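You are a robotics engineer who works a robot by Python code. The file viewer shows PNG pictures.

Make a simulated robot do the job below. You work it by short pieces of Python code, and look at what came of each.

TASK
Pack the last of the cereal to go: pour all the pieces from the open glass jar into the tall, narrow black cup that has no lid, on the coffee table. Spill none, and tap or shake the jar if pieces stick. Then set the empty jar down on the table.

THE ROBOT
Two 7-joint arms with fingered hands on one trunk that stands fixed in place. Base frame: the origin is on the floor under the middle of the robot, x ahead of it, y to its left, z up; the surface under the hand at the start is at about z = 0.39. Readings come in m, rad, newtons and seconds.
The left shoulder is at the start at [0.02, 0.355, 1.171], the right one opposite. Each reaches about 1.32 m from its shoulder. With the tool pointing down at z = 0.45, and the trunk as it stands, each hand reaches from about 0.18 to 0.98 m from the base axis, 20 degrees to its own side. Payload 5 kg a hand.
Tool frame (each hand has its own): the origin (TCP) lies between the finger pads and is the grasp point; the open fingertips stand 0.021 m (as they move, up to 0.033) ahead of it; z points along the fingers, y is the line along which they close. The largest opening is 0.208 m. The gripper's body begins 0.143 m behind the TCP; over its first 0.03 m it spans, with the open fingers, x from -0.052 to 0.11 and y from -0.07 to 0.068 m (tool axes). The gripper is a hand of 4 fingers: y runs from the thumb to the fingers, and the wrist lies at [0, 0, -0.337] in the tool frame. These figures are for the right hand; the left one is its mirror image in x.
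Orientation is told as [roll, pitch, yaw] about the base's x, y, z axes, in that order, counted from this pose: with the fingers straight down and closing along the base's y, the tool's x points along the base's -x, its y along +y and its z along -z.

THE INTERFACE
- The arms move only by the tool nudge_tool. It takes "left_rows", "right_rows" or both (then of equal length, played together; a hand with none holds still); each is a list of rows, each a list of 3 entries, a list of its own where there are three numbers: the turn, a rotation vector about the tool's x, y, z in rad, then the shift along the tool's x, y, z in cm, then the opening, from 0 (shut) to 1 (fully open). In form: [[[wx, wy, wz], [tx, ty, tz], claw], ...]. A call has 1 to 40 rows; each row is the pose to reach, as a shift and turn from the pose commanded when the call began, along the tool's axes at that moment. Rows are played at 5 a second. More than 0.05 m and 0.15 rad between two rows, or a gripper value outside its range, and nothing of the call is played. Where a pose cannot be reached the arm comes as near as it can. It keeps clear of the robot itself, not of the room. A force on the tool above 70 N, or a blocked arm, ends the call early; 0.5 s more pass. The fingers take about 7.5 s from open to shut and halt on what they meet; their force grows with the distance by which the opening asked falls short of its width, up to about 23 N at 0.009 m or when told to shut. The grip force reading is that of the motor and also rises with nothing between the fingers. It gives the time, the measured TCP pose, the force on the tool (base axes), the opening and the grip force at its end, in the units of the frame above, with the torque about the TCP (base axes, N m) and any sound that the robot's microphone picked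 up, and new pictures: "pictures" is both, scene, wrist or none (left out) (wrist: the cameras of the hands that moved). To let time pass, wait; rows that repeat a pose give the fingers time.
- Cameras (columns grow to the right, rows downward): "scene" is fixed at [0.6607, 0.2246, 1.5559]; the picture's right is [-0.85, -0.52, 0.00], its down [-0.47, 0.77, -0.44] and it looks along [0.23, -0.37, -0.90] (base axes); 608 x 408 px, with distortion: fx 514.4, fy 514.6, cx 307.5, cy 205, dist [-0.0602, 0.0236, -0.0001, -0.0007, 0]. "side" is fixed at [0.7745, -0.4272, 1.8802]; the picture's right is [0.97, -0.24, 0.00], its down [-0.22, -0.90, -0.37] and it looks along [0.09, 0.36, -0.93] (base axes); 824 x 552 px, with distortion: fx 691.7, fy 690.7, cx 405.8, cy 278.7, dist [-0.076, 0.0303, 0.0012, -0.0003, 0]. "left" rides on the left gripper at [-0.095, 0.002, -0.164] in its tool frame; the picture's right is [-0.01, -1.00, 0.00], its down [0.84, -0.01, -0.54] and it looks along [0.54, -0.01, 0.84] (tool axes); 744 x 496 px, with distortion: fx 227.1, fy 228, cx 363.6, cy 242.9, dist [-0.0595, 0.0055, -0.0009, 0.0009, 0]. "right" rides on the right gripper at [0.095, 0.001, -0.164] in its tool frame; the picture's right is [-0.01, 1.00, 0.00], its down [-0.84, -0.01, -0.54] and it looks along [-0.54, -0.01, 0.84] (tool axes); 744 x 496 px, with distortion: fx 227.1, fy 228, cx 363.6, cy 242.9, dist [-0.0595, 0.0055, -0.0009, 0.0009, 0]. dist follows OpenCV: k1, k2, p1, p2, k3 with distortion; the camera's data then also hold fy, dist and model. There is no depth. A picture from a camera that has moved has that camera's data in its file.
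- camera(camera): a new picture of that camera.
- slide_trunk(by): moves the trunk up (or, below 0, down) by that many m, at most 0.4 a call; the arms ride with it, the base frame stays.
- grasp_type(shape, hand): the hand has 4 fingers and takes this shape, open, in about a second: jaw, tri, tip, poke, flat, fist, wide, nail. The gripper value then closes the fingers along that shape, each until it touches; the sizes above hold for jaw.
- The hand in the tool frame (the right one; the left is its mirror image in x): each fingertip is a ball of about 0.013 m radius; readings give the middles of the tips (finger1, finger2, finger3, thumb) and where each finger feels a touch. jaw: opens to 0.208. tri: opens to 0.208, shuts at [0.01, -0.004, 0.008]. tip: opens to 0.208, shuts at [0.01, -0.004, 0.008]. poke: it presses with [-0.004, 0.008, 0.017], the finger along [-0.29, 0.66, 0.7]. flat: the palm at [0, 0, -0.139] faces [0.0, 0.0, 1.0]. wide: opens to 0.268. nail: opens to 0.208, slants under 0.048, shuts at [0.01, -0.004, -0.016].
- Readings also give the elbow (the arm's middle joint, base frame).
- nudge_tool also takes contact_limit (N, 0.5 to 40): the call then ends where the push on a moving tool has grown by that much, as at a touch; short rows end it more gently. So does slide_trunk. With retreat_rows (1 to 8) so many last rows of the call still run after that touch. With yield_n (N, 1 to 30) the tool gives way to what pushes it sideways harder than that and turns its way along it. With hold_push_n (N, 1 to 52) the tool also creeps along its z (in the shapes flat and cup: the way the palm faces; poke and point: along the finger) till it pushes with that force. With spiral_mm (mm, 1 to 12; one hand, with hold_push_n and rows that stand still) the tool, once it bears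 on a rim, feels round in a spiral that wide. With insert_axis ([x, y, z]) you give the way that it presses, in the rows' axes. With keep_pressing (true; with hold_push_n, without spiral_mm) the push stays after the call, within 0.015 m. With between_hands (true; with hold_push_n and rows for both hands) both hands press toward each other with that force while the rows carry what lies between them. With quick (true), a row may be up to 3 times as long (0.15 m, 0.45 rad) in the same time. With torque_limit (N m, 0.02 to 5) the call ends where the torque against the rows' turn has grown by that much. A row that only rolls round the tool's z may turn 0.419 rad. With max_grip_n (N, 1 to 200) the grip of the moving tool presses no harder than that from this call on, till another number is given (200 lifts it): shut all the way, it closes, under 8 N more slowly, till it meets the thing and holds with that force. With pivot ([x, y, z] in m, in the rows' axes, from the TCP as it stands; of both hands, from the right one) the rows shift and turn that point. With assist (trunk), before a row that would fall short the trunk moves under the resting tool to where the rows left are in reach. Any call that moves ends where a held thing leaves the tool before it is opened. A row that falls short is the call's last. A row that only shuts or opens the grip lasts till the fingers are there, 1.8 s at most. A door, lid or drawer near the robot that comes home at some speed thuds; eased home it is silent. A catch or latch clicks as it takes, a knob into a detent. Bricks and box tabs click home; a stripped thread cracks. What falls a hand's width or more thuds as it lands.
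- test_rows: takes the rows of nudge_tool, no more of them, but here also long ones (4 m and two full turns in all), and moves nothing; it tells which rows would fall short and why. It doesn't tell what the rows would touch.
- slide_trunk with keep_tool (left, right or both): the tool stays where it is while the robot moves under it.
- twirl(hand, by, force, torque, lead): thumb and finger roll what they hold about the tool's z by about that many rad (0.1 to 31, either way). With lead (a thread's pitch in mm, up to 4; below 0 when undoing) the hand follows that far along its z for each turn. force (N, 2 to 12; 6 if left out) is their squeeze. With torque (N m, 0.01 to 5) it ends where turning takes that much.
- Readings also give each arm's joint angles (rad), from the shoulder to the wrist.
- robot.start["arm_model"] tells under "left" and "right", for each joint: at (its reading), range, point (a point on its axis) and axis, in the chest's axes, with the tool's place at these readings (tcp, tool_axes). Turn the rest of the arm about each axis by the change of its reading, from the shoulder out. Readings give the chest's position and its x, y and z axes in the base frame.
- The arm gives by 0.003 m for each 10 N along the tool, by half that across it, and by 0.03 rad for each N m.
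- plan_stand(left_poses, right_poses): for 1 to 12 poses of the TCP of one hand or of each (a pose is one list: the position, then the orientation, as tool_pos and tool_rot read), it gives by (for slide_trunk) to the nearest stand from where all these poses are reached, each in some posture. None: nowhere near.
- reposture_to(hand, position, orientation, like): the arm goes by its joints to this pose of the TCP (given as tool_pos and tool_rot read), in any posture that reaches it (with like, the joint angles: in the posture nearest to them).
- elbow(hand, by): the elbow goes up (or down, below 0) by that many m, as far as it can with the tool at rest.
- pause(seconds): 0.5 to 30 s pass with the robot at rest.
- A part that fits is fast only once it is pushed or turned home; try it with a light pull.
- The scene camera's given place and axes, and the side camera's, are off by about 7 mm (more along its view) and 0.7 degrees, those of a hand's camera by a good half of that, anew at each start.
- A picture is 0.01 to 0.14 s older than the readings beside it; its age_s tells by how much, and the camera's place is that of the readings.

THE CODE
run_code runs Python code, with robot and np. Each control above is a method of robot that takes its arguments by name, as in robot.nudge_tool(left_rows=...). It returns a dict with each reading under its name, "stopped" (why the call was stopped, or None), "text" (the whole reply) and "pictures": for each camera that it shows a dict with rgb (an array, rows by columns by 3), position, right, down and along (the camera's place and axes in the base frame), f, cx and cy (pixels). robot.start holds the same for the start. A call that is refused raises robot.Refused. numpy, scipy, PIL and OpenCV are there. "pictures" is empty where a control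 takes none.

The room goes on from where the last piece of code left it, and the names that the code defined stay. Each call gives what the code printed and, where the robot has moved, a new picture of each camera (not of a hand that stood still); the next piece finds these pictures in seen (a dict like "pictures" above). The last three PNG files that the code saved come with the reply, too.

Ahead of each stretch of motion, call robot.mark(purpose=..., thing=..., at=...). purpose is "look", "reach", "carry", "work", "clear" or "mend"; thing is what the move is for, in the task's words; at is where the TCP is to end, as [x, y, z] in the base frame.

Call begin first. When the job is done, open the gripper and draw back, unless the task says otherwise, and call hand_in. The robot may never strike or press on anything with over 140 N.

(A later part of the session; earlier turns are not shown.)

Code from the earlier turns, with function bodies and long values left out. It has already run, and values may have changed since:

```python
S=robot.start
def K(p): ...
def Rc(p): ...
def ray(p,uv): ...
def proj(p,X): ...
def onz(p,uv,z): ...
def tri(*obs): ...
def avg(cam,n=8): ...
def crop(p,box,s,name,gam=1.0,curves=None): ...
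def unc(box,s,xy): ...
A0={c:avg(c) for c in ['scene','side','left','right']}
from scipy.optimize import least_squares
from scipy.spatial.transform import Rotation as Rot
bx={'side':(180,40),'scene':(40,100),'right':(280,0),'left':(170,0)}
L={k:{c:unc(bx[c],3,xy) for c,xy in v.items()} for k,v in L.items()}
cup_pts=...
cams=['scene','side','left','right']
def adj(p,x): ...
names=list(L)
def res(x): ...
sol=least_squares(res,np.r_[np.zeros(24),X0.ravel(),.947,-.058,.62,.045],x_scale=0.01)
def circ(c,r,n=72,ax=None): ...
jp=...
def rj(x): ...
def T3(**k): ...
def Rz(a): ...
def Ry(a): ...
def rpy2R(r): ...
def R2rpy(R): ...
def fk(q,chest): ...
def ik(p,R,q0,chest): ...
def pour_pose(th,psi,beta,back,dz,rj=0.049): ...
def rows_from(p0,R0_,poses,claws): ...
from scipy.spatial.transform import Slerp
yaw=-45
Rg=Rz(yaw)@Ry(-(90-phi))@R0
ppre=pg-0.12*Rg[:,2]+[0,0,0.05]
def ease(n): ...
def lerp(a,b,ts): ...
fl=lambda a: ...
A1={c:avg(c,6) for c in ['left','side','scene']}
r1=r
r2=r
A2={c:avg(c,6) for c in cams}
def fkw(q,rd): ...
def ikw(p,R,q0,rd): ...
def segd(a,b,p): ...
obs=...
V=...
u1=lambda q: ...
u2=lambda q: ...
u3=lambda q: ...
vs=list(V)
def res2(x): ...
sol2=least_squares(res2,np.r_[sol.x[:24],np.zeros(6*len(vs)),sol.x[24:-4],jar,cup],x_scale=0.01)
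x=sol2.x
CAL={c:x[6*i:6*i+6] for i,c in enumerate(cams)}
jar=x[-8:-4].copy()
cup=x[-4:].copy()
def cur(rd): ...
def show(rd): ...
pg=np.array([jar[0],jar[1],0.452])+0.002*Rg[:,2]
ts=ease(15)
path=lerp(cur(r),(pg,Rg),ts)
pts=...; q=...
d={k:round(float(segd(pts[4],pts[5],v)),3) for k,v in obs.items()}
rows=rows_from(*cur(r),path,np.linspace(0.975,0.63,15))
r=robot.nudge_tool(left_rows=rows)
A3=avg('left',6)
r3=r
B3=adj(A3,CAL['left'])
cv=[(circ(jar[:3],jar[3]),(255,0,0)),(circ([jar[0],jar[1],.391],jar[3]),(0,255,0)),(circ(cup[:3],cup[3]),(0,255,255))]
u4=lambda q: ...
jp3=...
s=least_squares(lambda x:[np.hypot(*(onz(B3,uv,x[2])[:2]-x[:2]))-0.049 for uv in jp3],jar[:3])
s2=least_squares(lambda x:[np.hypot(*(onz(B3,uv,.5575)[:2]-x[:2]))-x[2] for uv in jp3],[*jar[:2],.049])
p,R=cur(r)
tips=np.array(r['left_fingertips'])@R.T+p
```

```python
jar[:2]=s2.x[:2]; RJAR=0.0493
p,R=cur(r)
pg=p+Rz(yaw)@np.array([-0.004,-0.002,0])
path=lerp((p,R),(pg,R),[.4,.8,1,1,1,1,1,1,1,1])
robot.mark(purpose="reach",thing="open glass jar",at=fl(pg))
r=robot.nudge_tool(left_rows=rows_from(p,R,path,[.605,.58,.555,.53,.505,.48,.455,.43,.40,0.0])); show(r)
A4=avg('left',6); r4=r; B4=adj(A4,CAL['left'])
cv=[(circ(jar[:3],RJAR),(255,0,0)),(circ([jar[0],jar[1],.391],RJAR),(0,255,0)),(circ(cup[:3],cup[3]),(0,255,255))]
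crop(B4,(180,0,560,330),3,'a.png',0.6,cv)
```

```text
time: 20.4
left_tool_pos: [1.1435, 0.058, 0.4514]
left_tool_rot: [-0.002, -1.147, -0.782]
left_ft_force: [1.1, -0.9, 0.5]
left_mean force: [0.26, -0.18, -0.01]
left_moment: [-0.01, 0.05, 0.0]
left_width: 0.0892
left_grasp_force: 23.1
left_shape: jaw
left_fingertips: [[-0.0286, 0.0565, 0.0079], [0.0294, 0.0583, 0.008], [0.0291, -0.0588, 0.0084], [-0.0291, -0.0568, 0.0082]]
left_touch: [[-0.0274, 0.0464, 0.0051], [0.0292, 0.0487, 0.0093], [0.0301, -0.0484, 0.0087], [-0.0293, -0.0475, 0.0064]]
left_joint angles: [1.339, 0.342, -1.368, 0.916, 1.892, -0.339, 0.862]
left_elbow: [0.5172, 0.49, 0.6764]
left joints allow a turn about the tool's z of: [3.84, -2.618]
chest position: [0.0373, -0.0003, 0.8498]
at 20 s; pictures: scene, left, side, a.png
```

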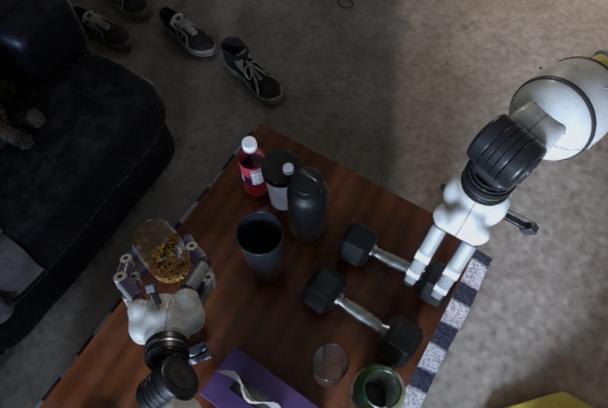

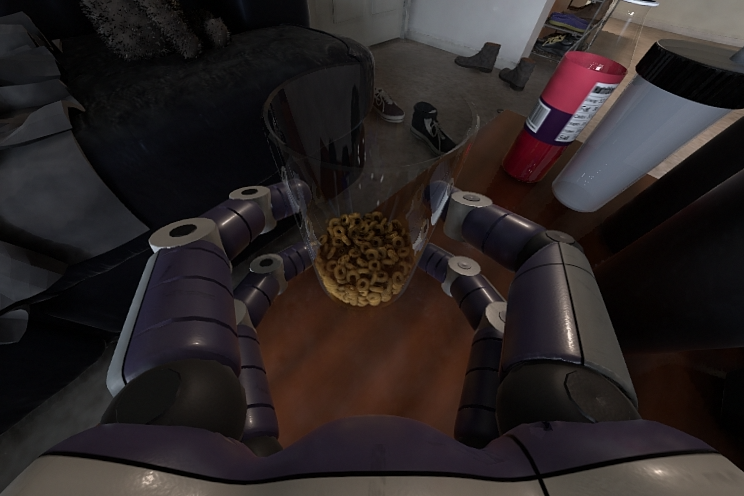

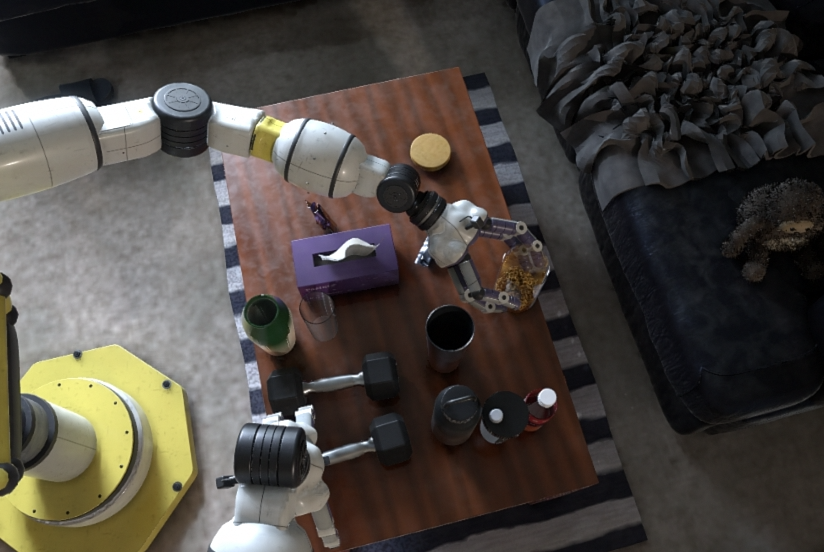

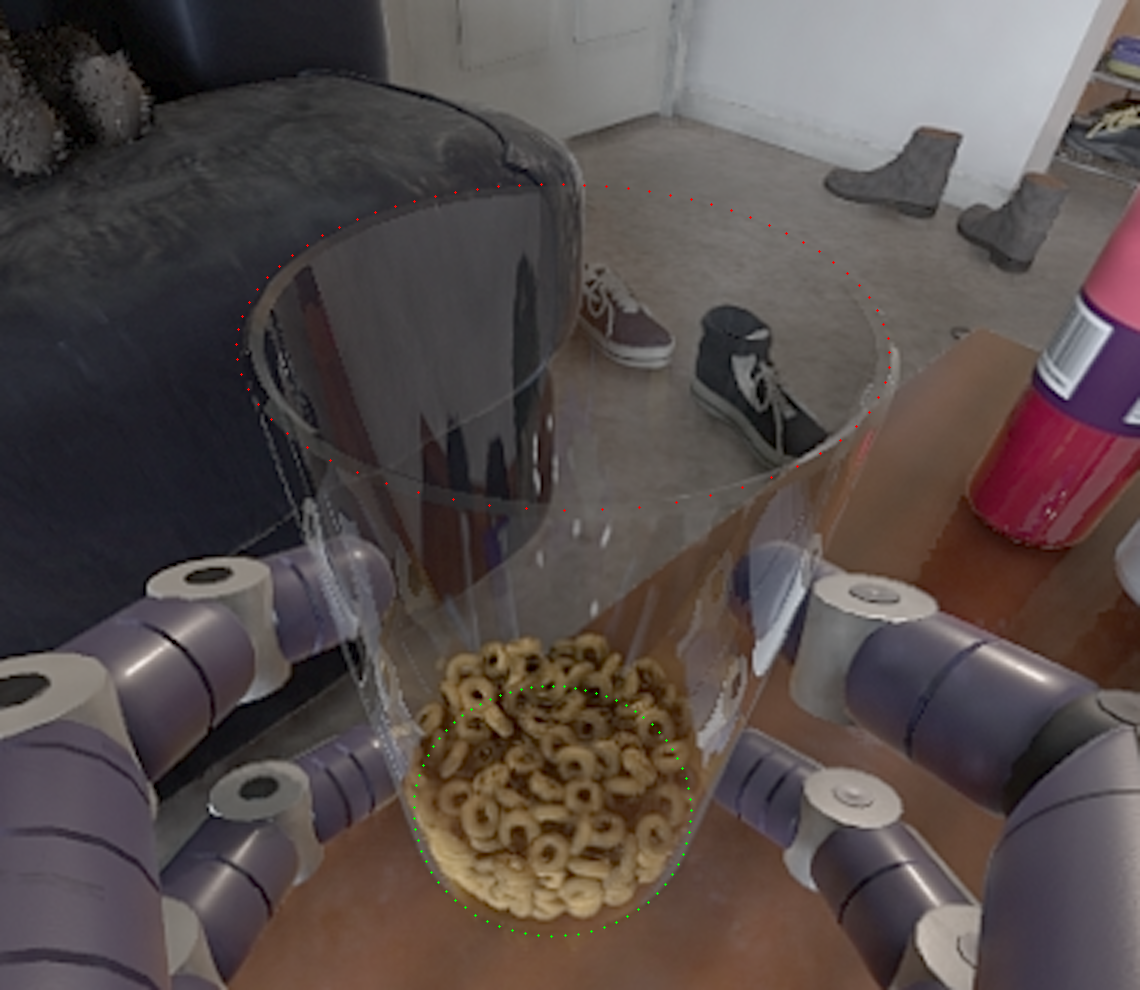

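```python
pG,RG=cur(r4)
def toolplane(uv,x):
    o,d=ray(B4,uv);o=RG.T@(o-pG);d=RG.T@d;return o+d*(x-o[0])/d[0]
print(toolplane((249,192),-.045),toolplane((183,230),-.047),toolplane((471,197),-.045),toolplane((557,237),-.047))
jp4=[u4(q) for q in [(243,345),(265,285),(330,235),(420,199),(520,186),(899,365),(888,333),(865,425),(800,472),(380,482),(290,428),(500,512)]]
s=least_squares(lambda x:[np.hypot(*(onz(B4,uv,x[2])[:2]-x[:2]))-RJAR for uv in jp4],jar[:3]);print(s.x,s.fun)
pJ0=s.x.copy(); RJ0=Rz(yaw); R_JT=RJ0.T@RG; p_JT=RJ0.T@(pG-pJ0); HJ=pJ0[2]-0.391
fing=[]
for sx in (-1,1):
  for sy in (-1,1):
    nodes=np.array([[.029,.057,.008,.013],[.029,.078,-.018,.019],[.029,.093,-.06,.023],[.029,.06,-.14,.025]])*[sx,sy,1,1]
    for a,b in zip(nodes[:-1],nodes[1:]):
        for t in np.linspace(0,1,5): fing.append(a+(b-a)*t)
fing+= [np.array([-.095,0,-.164,.03]),np.array([0,0,-.19,.075])]
fing=np.array(fing)
def cuppts():
    P=[circ(cup[:3],cup[3]-.002,120)]
    for d in np.r_[0:0.03:.003,0.03:0.22:.01]: P.append(circ(cup[:3]-[0,0,d],cup[3]-d*.055,120))
    return np.vstack(P)
CP=cuppts()
def clear(p,R):
    RJ=R@R_JT.T;pJ=p-RJ@p_JT
    c=(CP-pJ)@RJ; dr=np.hypot(c[:,0],c[:,1])-RJAR; dz=np.maximum(c[:,2],-HJ-c[:,2])
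    dj=(np.hypot(np.maximum(dr,0),np.maximum(dz,0))+np.minimum(np.maximum(dr,dz),0)).min()
    F=fing[:,:3]@R.T+p; df=(np.linalg.norm(CP[:,None]-F[None],axis=2)-fing[:,3]).min()
    return dj,df
PSI,BETA=-138,-68
def backf(th): return float(np.interp(th,[60,85,118,140,150],[.032,.018,.018,.026,.031]))
def solve_dz(th,c):
    a,b=-.03,.06
    for i in range(16):
        m=(a+b)/2; dj,df=clear(*pour_pose(th,PSI,BETA,backf(th),m,RJAR)[:2])
        if dj>c: b=m
        else: a=m
    return b
for th in (60,70,80,90,100,105,110,115,120,130,140,150):
    dz=solve_dz(th,.0045); print(th,round(backf(th),4),round(dz,4),np.round(clear(*pour_pose(th,PSI,BETA,backf(th),dz,RJAR)[:2]),4))
# carry path
pE,RE=pour_pose(65,PSI,BETA,backf(65),0.022,RJAR)[:2]
N=30; ts=ease(N); sl=Slerp([0,1],Rot.from_matrix([RG,RE]))
c1=pG+[0,0,.10]; c2=pE+np.array([.04,.02,0.0])
carry=[]
for t in ts:
    p=(1-t)**3*pG+3*t*(1-t)**2*c1+3*t*t*(1-t)*c2+t**3*pE
    w=np.clip((t-.12)/.88,0,1)**1.5; carry.append((p,sl(w).as_matrix()))
print(np.array([clear(*a) for a in carry]).T.round(3),pE)
print(robot.test_rows(left_rows=rows_from(pG,RG,carry+[pour_pose(th,PSI,BETA,backf(th),0,RJAR)[:2] for th in range(75,150,10)],0))['text'])
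```

```text
[-0.045   0.078  -0.0212] [-0.047   0.0858 -0.0757] [-0.045  -0.0678 -0.0265] [-0.047  -0.0871 -0.0788]
[1.1443 0.0566 0.5576] [-0.0003 -0.     -0.0002  0.0008 -0.0002  0.0004 -0.0007 -0.0002  0.0002
  0.0002 -0.0006  0.0006]
60 0.032 0.0135 [0.0045 0.0281]
70 0.0264 0.012 [0.0045 0.0299]
80 0.0208 0.0091 [0.0045 0.0302]
90 0.018 0.0045 [0.0045 0.0314]
100 0.018 -0.0001 [0.0045 0.0332]
105 0.018 -0.0024 [0.0045 0.0334]
110 0.018 -0.0048 [0.0045 0.0331]
115 0.018 -0.0073 [0.0045 0.0326]
120 0.0187 -0.0096 [0.0045 0.0326]
130 0.0224 -0.0126 [0.0045 0.0342]
140 0.026 -0.0098 [0.0045 0.0378]
150 0.031 -0.0059 [0.0045 0.0433]
[[0.131 0.131 0.131 0.131 0.13  0.129 0.128 0.125 0.121 0.116 0.111 0.106
  0.1   0.094 0.088 0.082 0.075 0.069 0.063 0.056 0.05  0.043 0.037 0.031
  0.026 0.021 0.018 0.015 0.013 0.013]
 [0.061 0.061 0.061 0.061 0.06  0.059 0.058 0.056 0.053 0.05  0.046 0.042
  0.038 0.034 0.03  0.027 0.024 0.023 0.022 0.022 0.023 0.023 0.024 0.025
  0.026 0.027 0.028 0.028 0.029 0.029]] [1.0577 0.0445 0.6374]
every row is in reach
left fingertips at the last pose, as now bent (base frame): [[0.973, -0.083, 0.737], [0.974, -0.053, 0.787], [1.011, 0.039, 0.724], [1.009, 0.006, 0.677]]
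at 20 s; pictures: scene, side
```

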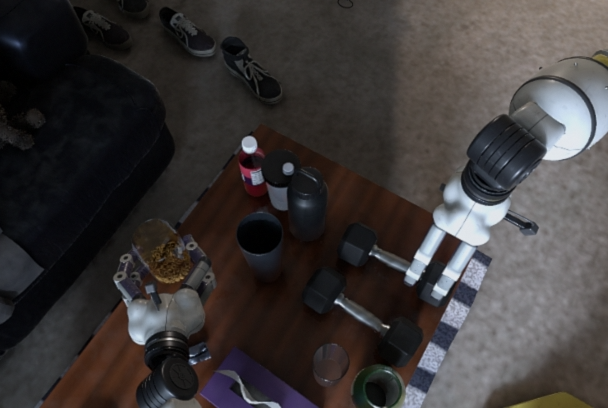

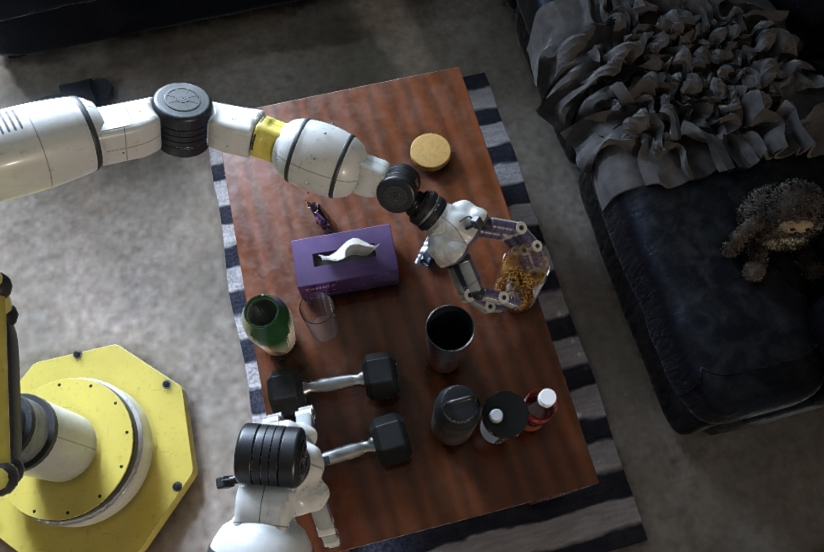

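```python
pE,RE=pour_pose(62,PSI,BETA,backf(62),0.026,RJAR)[:2]
N=28; ts=ease(N); sl=Slerp([0,1],Rot.from_matrix([RG,RE]))
c1=pG+[0,0,.10]; c2=pE+np.array([.05,.025,0.0])
carry=[]
for t in ts:
    p=(1-t)**3*pG+3*t*(1-t)**2*c1+3*t*t*(1-t)*c2+t**3*pE
    w=np.clip((t-.12)/.88,0,1)**1.5; carry.append((p,sl(w).as_matrix()))
print(np.array([clear(*a) for a in carry]).min(0))
robot.mark(purpose="carry",thing="open glass jar",at=fl(pE))
r=robot.nudge_tool(left_rows=rows_from(pG,RG,carry,0)); show(r); r5=r
def jarcv(rd):
    p,R=cur(rd);RJ=R@R_JT.T;pJ=p-RJ@p_JT
    return [(circ(pJ,RJAR,ax=RJ),(255,0,0)),(circ(pJ-HJ*RJ[:,2],RJAR,ax=RJ),(0,255,0)),(circ(cup[:3],cup[3]),(0,255,255))]
def look(rd,n=5,ov=True):
    B={c:adj(avg(c,n),CAL[c]) for c in ['left','side','scene']}; cv=jarcv(rd) if ov else None
    crop(B['left'],(230,0,630,330),4,'a.png',0.6,cv)
    crop(B['side'],(400,210,570,380),6,'b.png',0.6,cv)
    crop(B['scene'],(130,170,310,310),6,'c.png',0.55,cv)
    return B
B5=look(r); print(cur(r)[0]-pE,Rot.from_matrix(cur(r)[1]@RE.T).as_rotvec())
```

```text
[0.0157 0.0264]
time: 26.4
left_tool_pos: [1.0591, 0.0456, 0.6339]
left_tool_rot: [1.031, -0.298, -1.994]
left_ft_force: [-0.6, -0.6, -4.0]
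left_moment: [0.01, -0.06, 0.0]
left_width: 0.0891
left_grasp_force: 23.2
left_shape: jaw
left_fingertips: [[-0.0286, 0.0565, 0.0079], [0.0294, 0.0583, 0.008], [0.0291, -0.0588, 0.0084], [-0.03, -0.0573, 0.0074]]
left_touch: [[-0.0275, 0.0464, 0.0049], [0.0286, 0.0483, 0.0085], [0.0304, -0.0485, 0.0083], [-0.0288, -0.0475, 0.0063]]
left_joint angles: [1.81, 0.501, -1.815, 1.477, 0.93, -0.466, 1.216]
left_elbow: [0.5176, 0.5685, 0.8853]
left joints allow a turn about the tool's z of: [5.934, -3.142]
chest position: [0.0376, -0.0003, 0.8496]
[ 0.0002  0.     -0.0014] [-0.0016 -0.0022  0.0046]
at 27 s; pictures: scene, left, side, a.png, b.png, c.png
```

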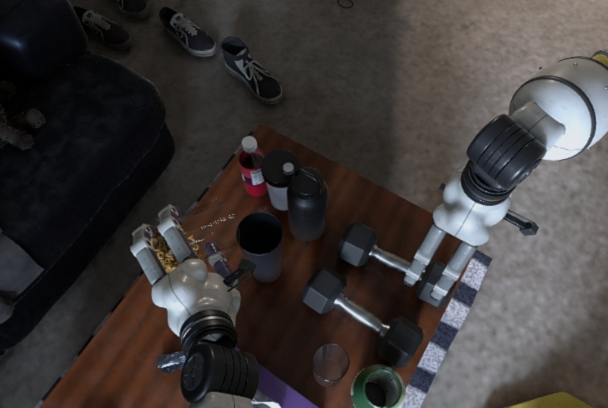

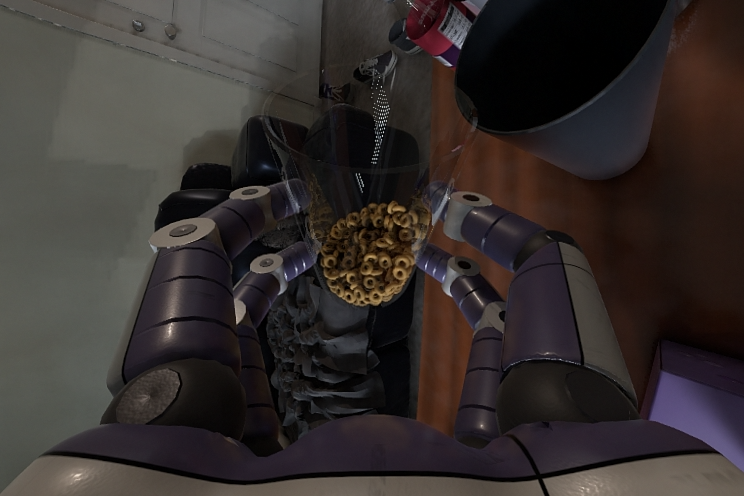

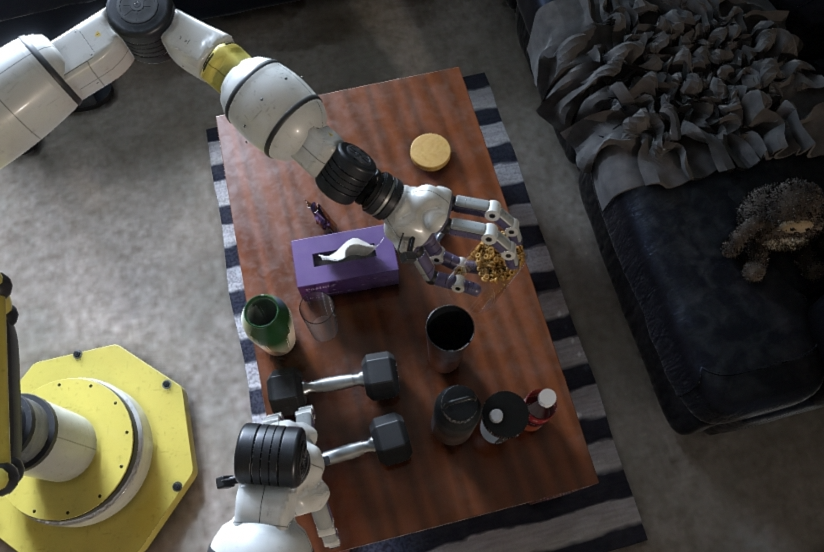

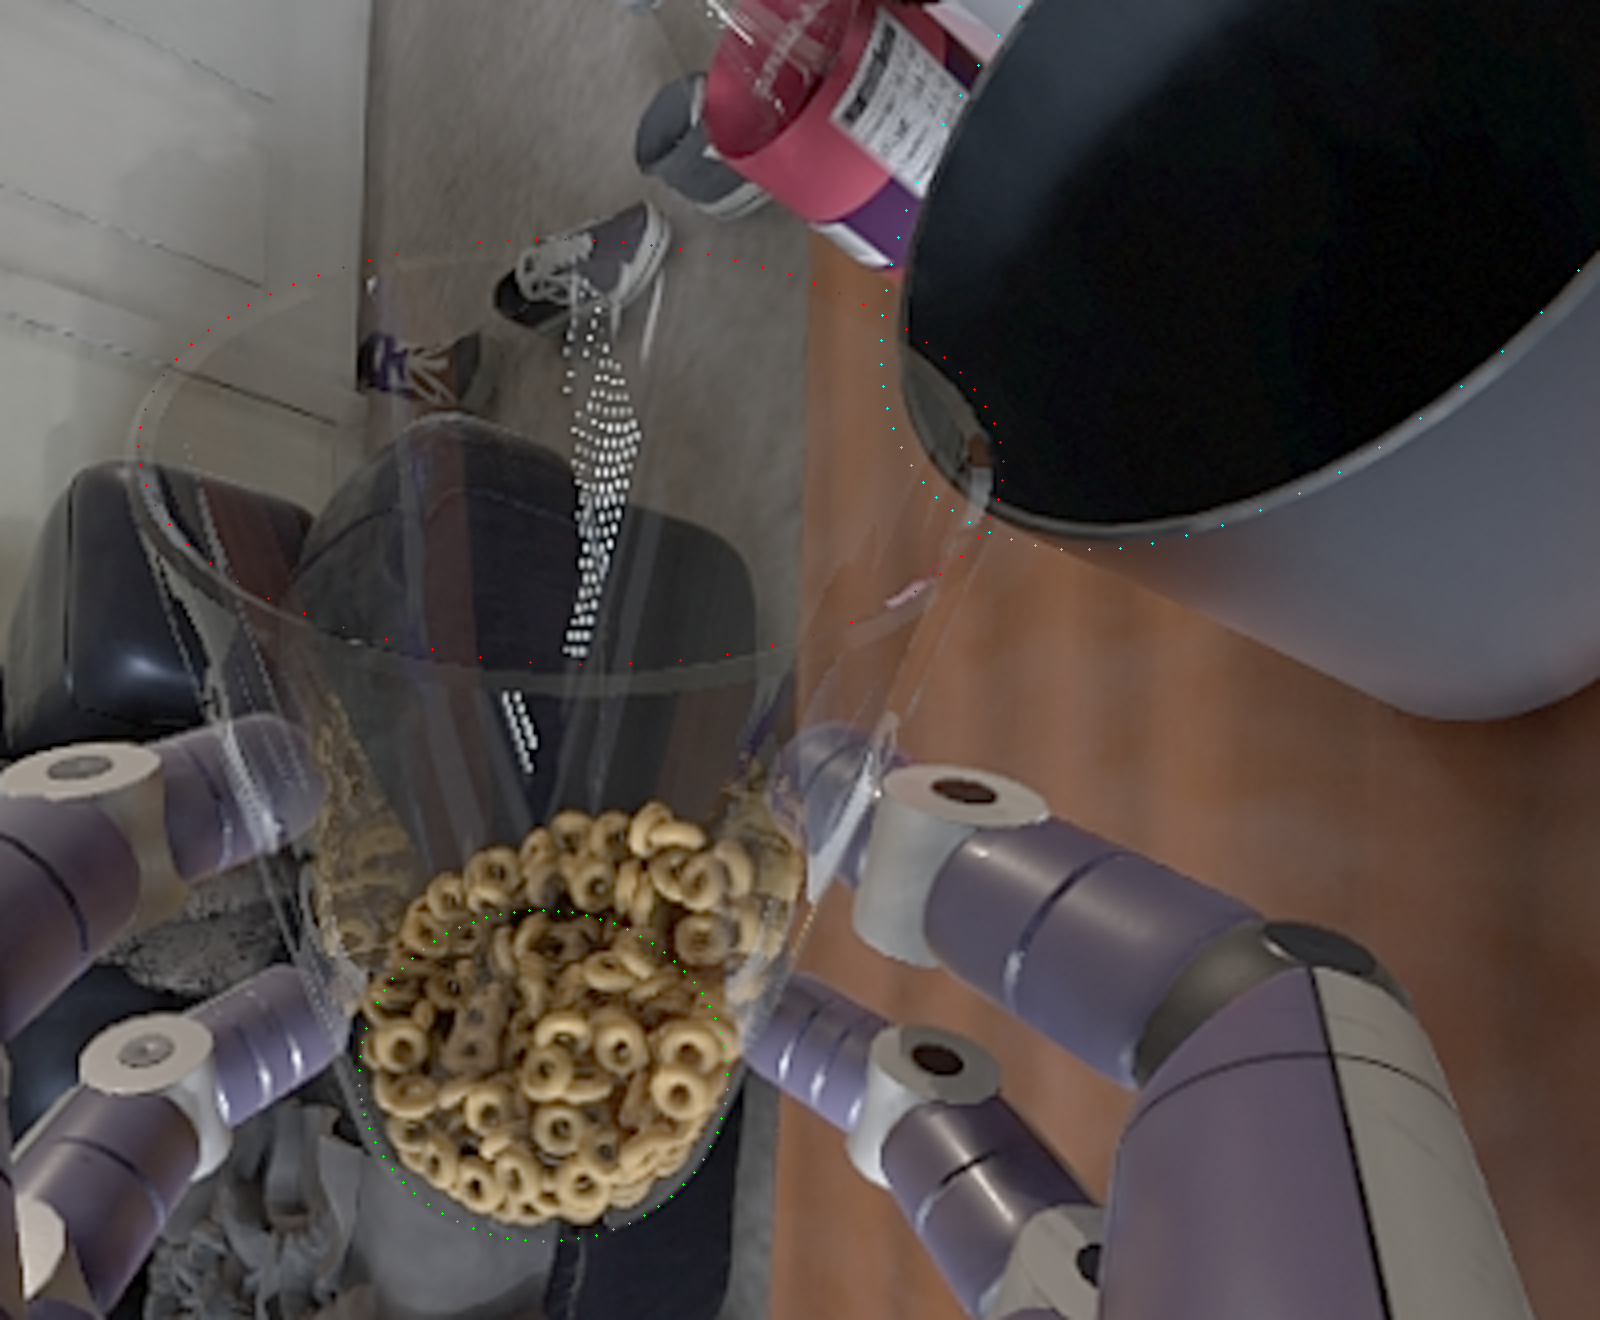

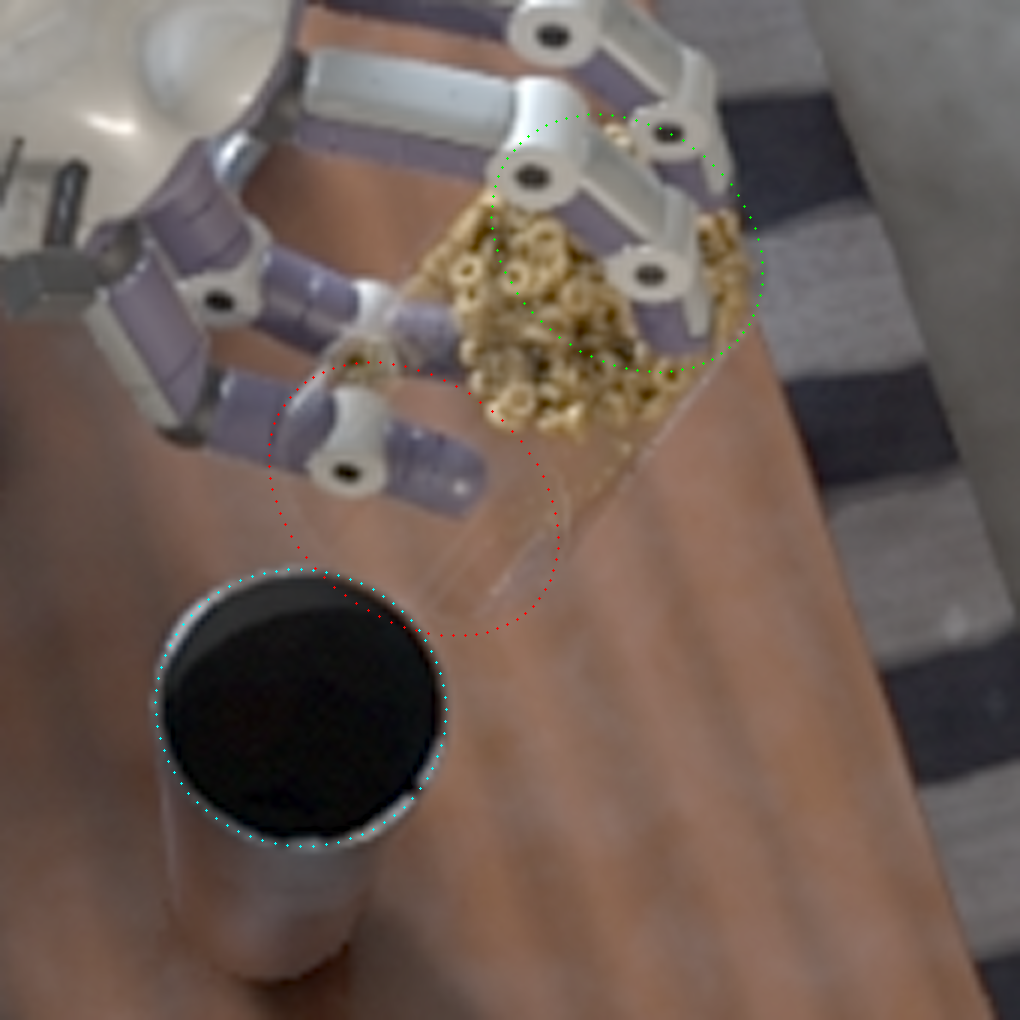

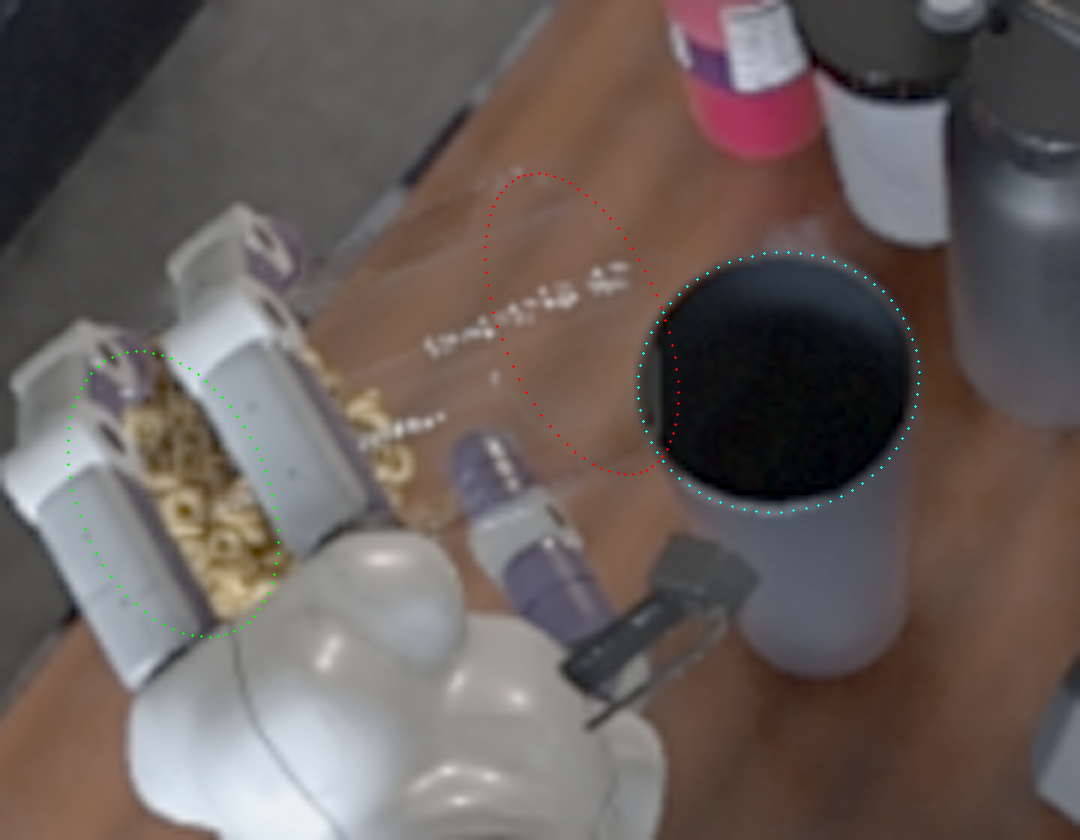

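```python
u5=lambda q:unc((230,0),4,q)
jp5=[u5(q) for q in [(127,465),(150,400),(220,330),(310,280),(995,475),(975,415),(915,350),(975,545),(850,645),(620,683),(480,680),(300,635),(190,575),(140,515)]]
cp5=[u5(q) for q in [(1028,0),(960,120),(915,230),(899,340),(915,435),(990,517),(1110,540),(1250,513),(1400,437),(1500,362),(1595,270)]]
p,R=cur(r);RJ=R@R_JT.T;pJ=p-RJ@p_JT
def fitjar(B,pts,pJ,RJ):
    def f(x):
        c=pJ+RJ@x;out=[]
        for uv in pts:
            o,d=ray(B,uv);w=o+d*((c-o)@RJ[:,2])/(d@RJ[:,2]);out.append(np.linalg.norm(w-c)-RJAR)
        return np.r_[out,x*0.15]
    s=least_squares(f,np.zeros(3));return s.x,s.fun
dx,f=fitjar(B5['left'],jp5,pJ,RJ);print('jar shift in J',dx,'world',RJ@dx,f)
s=least_squares(lambda x:[np.hypot(*(onz(B5['left'],uv,x[2])[:2]-x[:2]))-cup[3] for uv in cp5],cup[:3]);print(s.x,s.x-cup[:3],s.fun)
print('in pour axes: cup',Rz(PSI).T@(s.x-cup[:3]),'jar',Rz(PSI).T@RJ@dx)
# camera pose relative to reported tool pose
for a,rd in((A0['left'],S),(A1['left'],r1),(A2['left'],r2),(A3,r3),(A4,r4)):
    p_,R_=cur(rd);print(R_.T@(a['position']-p_),R_.T@a['along'])
```

```text
jar shift in J [-0.0019  0.001  -0.0006] world [-0.      0.0019  0.0012] [-0.     -0.0007 -0.0006  0.0013 -0.0002 -0.0003 -0.0001 -0.0002  0.0008
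 -0.      0.0002 -0.0001  0.     -0.     -0.0003  0.0001 -0.0001]
[ 0.9474 -0.0557  0.6134] [-0.0022 -0.0011 -0.0013] [ 0.0009 -0.0006 -0.0004 -0.0004  0.0002  0.0004  0.0001  0.0001 -0.0001
 -0.0002 -0.0001]
in pour axes: cup [ 0.0024 -0.0006 -0.0013] jar [-0.0013 -0.0014  0.0012]
[-0.0959  0.0029 -0.1636] [ 0.5398 -0.0095  0.8418]
[-0.0968  0.0014 -0.164 ] [ 0.5396 -0.0071  0.8419]
[-0.0967  0.0025 -0.1648] [ 0.5395 -0.0069  0.8419]
[-0.0963  0.0009 -0.1654] [ 0.5384 -0.0104  0.8427]
[-0.0962  0.0001 -0.1632] [ 0.5383 -0.0059  0.8427]
at 27 s; pictures: none, as the robot has not moved
```

```python
cup0=cup.copy()
p_JT=p_JT-0.7*dx; cup[:3]+=0.7*(s.x-cup[:3]); CP=cuppts()
TH=np.arange(60,156,5); DZ=np.array([solve_dz(t,.0045) for t in TH])
def pp(th,extra=0.0): return pour_pose(th,PSI,BETA,backf(th),np.interp(th,TH,DZ)+extra,RJAR)[:2]
def tilt_path(rd,th0,th1,ts,extra=0.0):
    p,R=cur(rd); p0,R0_=pp(th0,extra); ep=p-p0; er=Rot.from_matrix(R@R0_.T).as_rotvec(); out=[]
    for t in ts:
        a,b=pp(th0+(th1-th0)*t,extra); out.append((a+ep*(1-t),Rot.from_rotvec(er*(1-t)).as_matrix()@b))
    return out
path=tilt_path(r,62,95,np.sin(np.pi/2*np.arange(1,26)/25)**1.3,0.001)
print(np.array([clear(*a) for a in path]).min(0))
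robot.mark(purpose="work",thing="pour the cereal from the glass jar into the black cup",at=fl(path[-1][0]))
r=robot.nudge_tool(left_rows=rows_from(*cur(r),path,0)); show(r); r6=r
B6=look(r); print(cur(r)[0]-path[-1][0],clear(*cur(r)))
```

```text
[0.0055 0.029 ]
time: 32.2
left_tool_pos: [1.0369, 0.0253, 0.6761]
left_tool_rot: [1.259, 0.238, -2.008]
left_ft_force: [0.6, -0.1, -4.5]
left_moment: [0.05, -0.03, 0.0]
left_width: 0.0891
left_grasp_force: 23.1
left_shape: jaw
left_fingertips: [[-0.0286, 0.0565, 0.0079], [0.0294, 0.0583, 0.008], [0.0291, -0.0588, 0.0084], [-0.03, -0.0573, 0.0074]]
left_touch: [[-0.0281, 0.0469, 0.0047], [0.0289, 0.0487, 0.0091], [0.0305, -0.0487, 0.0081], [-0.0287, -0.0486, 0.0056]]
left_joint angles: [1.775, 0.468, -1.789, 1.662, 0.272, -0.805, 1.304]
left_elbow: [0.5263, 0.5557, 0.868]
left joints allow a turn about the tool's z of: [5.236, -3.316]
chest position: [0.0366, -0.0003, 0.8493]
[0.0006 0.0008 0.0009] (np.float64(0.005830335983044499), np.float64(0.03319870099609183))
at 32 s; pictures: scene, left, side, a.png, b.png, c.png
```

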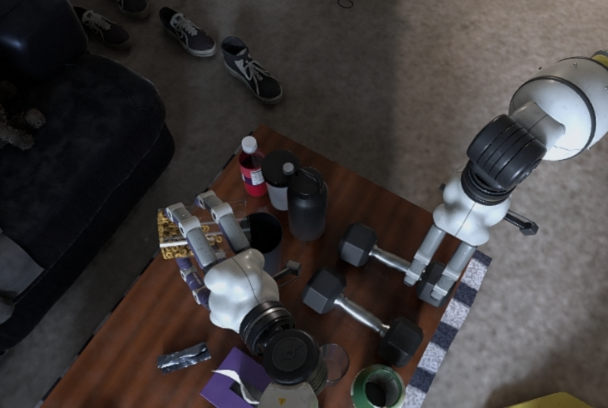

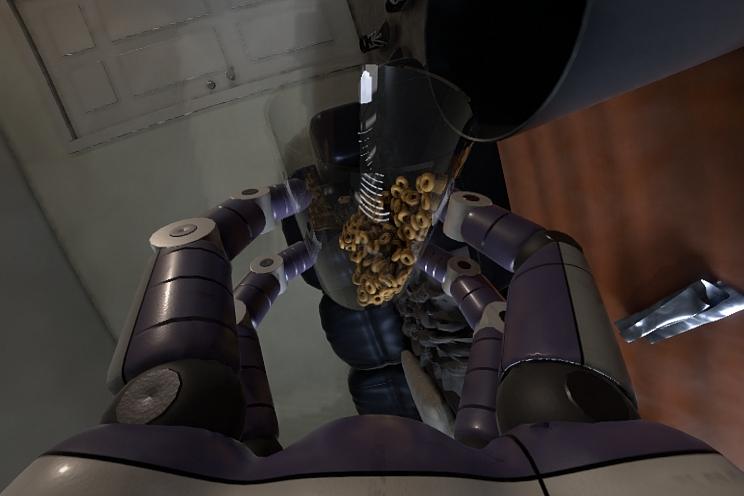

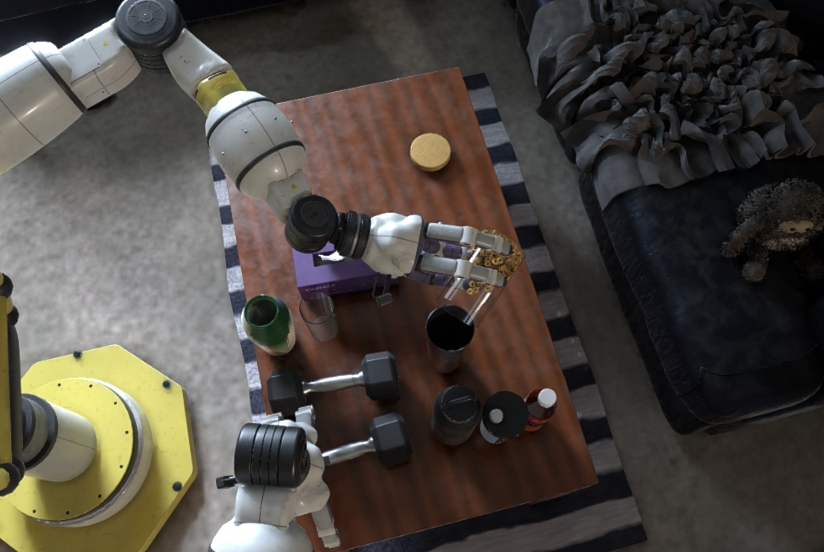

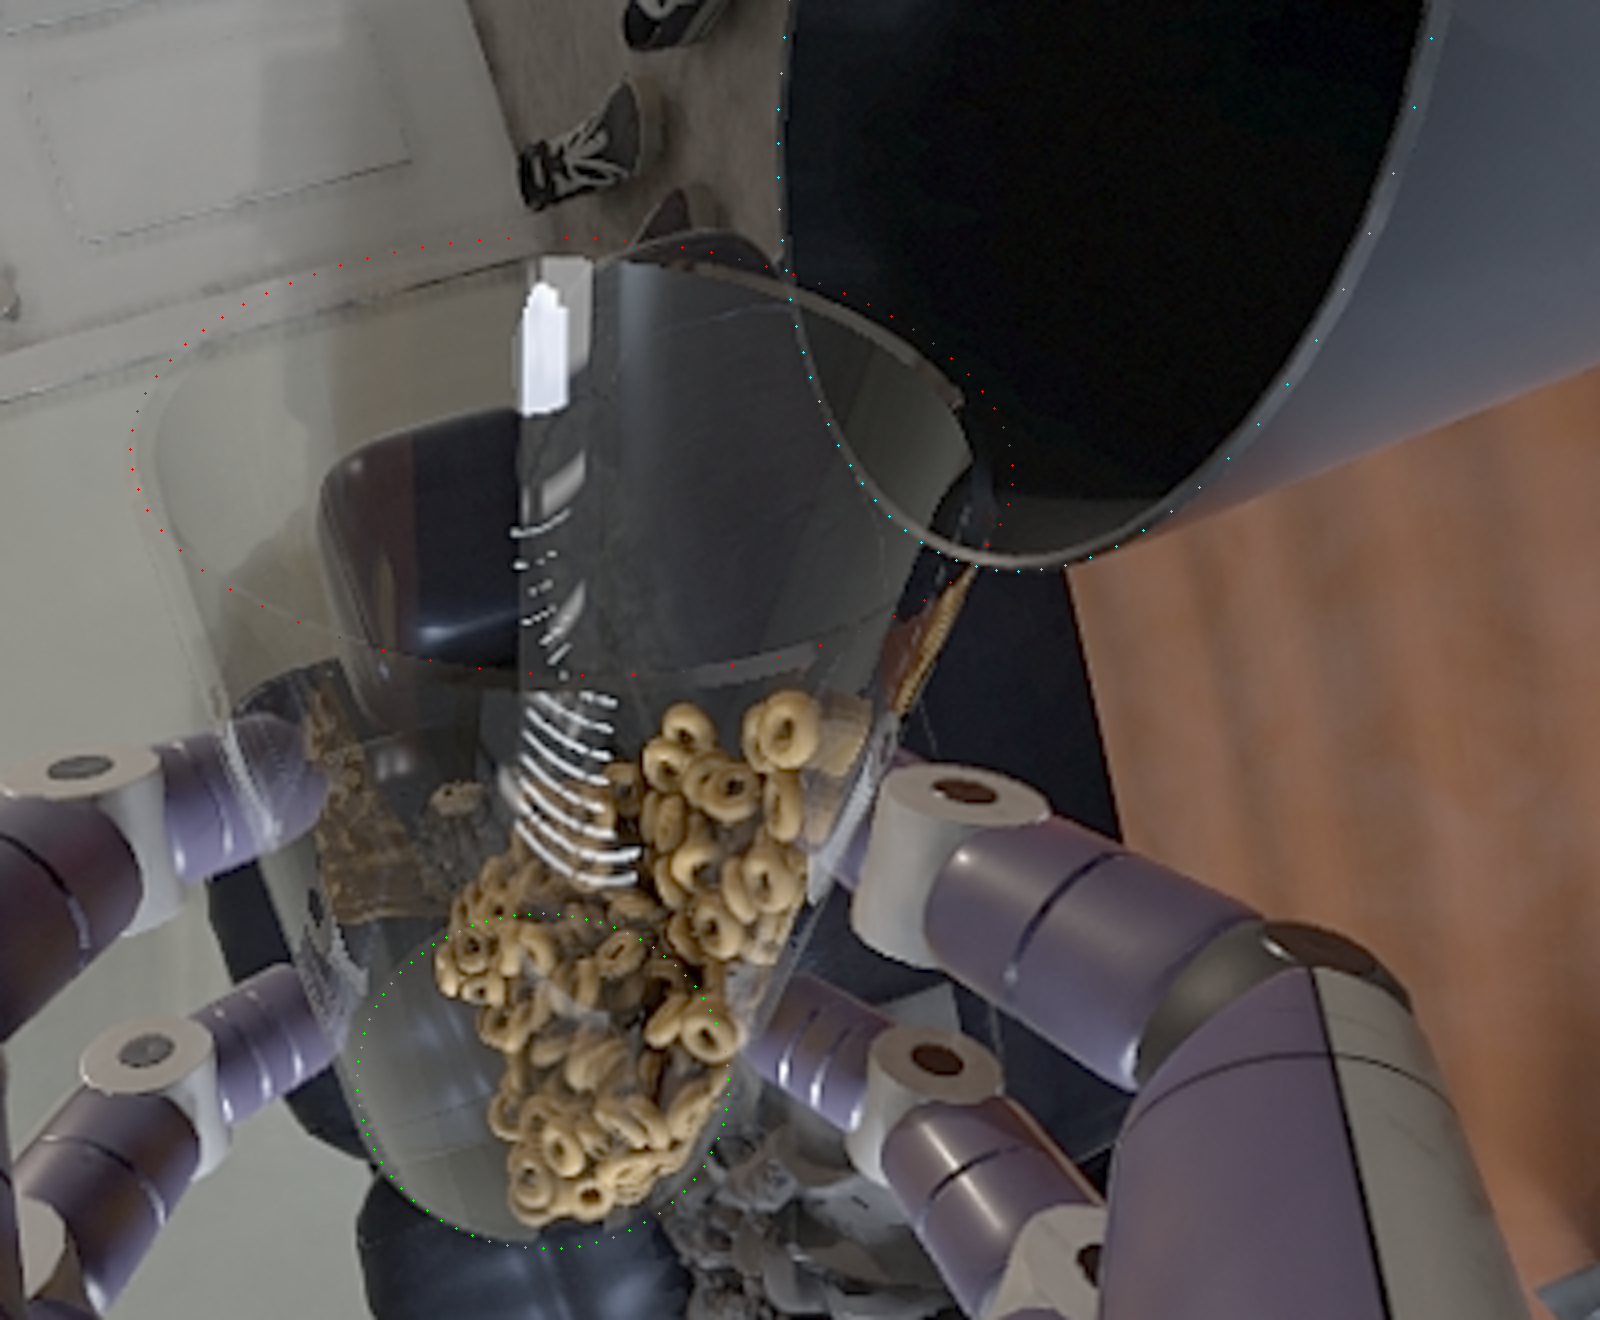

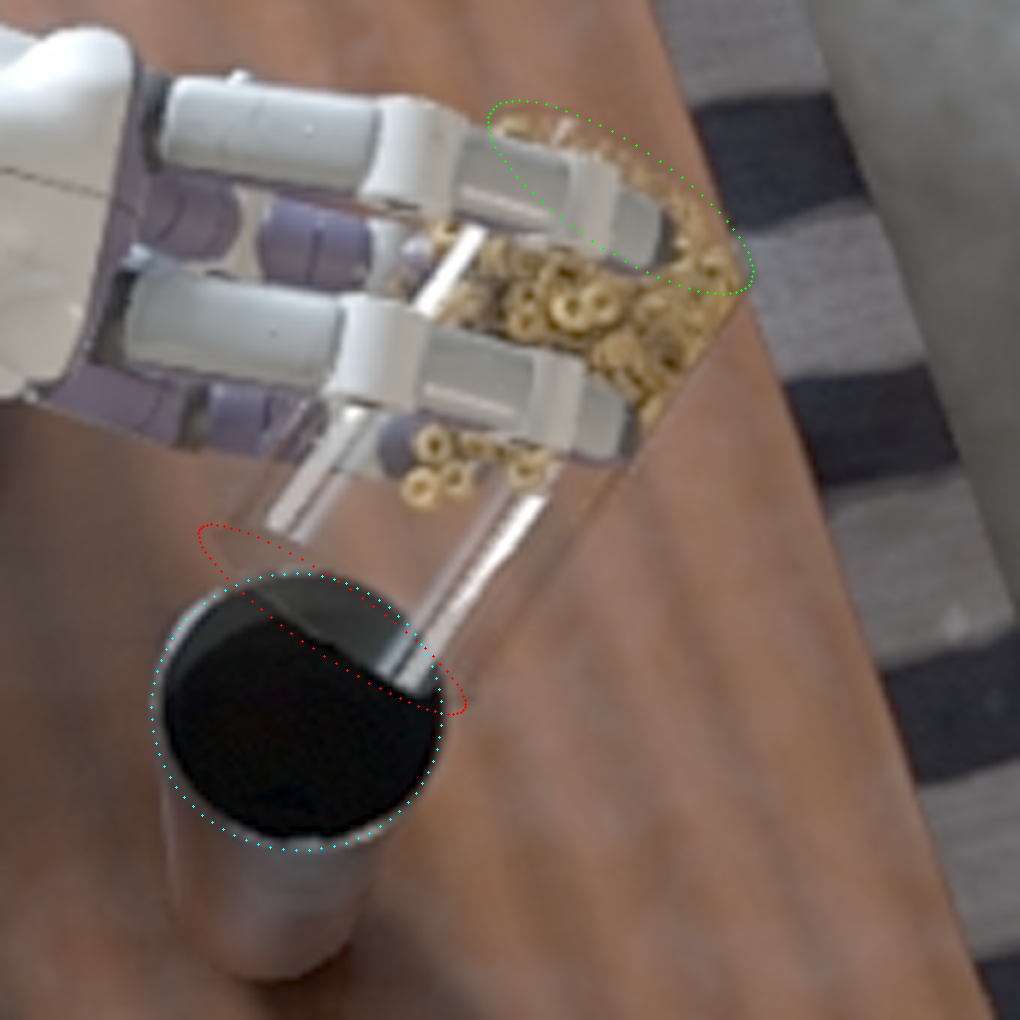

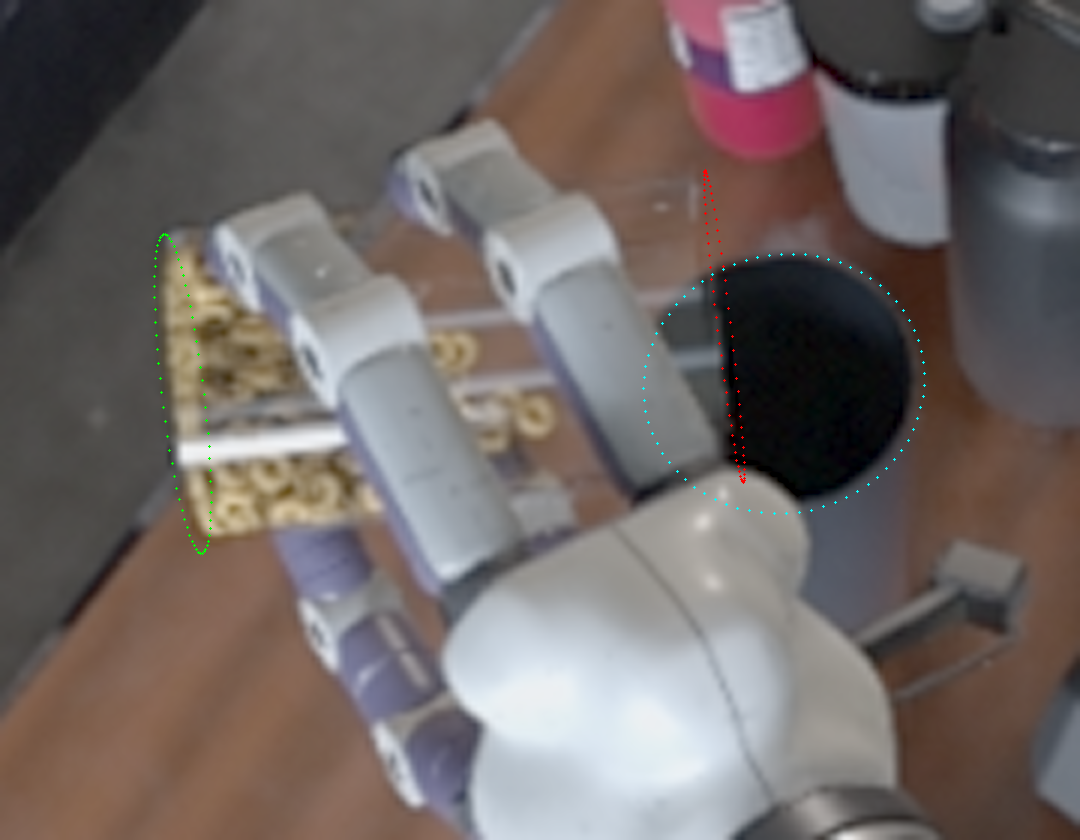

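```python
jp6=[u5(q) for q in [(132,470),(160,390),(560,250),(700,258),(800,287),(900,340),(962,395),(993,470),(985,530),(810,667),(720,685),(300,625),(200,575)]]
cp6=[u5(q) for q in [(790,0),(780,140),(790,300),(830,430),(900,528),(1020,569),(1130,535),(1235,460),(1340,320),(1410,150),(1445,0)]]
p,R=cur(r);RJ=R@R_JT.T;pJ=p-RJ@p_JT
for RJAR in (0.048,0.0493,0.0487):
    dx,f=fitjar(B6['left'],jp6,pJ,RJ);print(RJAR,'jar shift (pour axes)',Rz(PSI).T@RJ@dx,np.std(f))
s=least_squares(lambda x:[np.hypot(*(onz(B6['left'],uv,x[2])[:2]-x[:2]))-cup[3] for uv in cp6],cup[:3]);print('cup',Rz(PSI).T@(s.x-cup[:3]),np.std(s.fun))
crop(B6['side'],(415,260,515,360),10,'b.png',0.6)
crop(B6['scene'],(150,185,295,275),8,'c.png',0.5)
```

```text
0.048 jar shift (pour axes) [-0.0001 -0.002   0.0013] 0.0007589586260744988
0.0493 jar shift (pour axes) [-0.0016  0.0006  0.0002] 0.0007767447070483854
0.0487 jar shift (pour axes) [-0.0009 -0.0006  0.0007] 0.0007661680372741394
cup [ 0.0004 -0.0008  0.0004] 0.00038205711270298176
at 32 s; pictures: b.png, c.png
```

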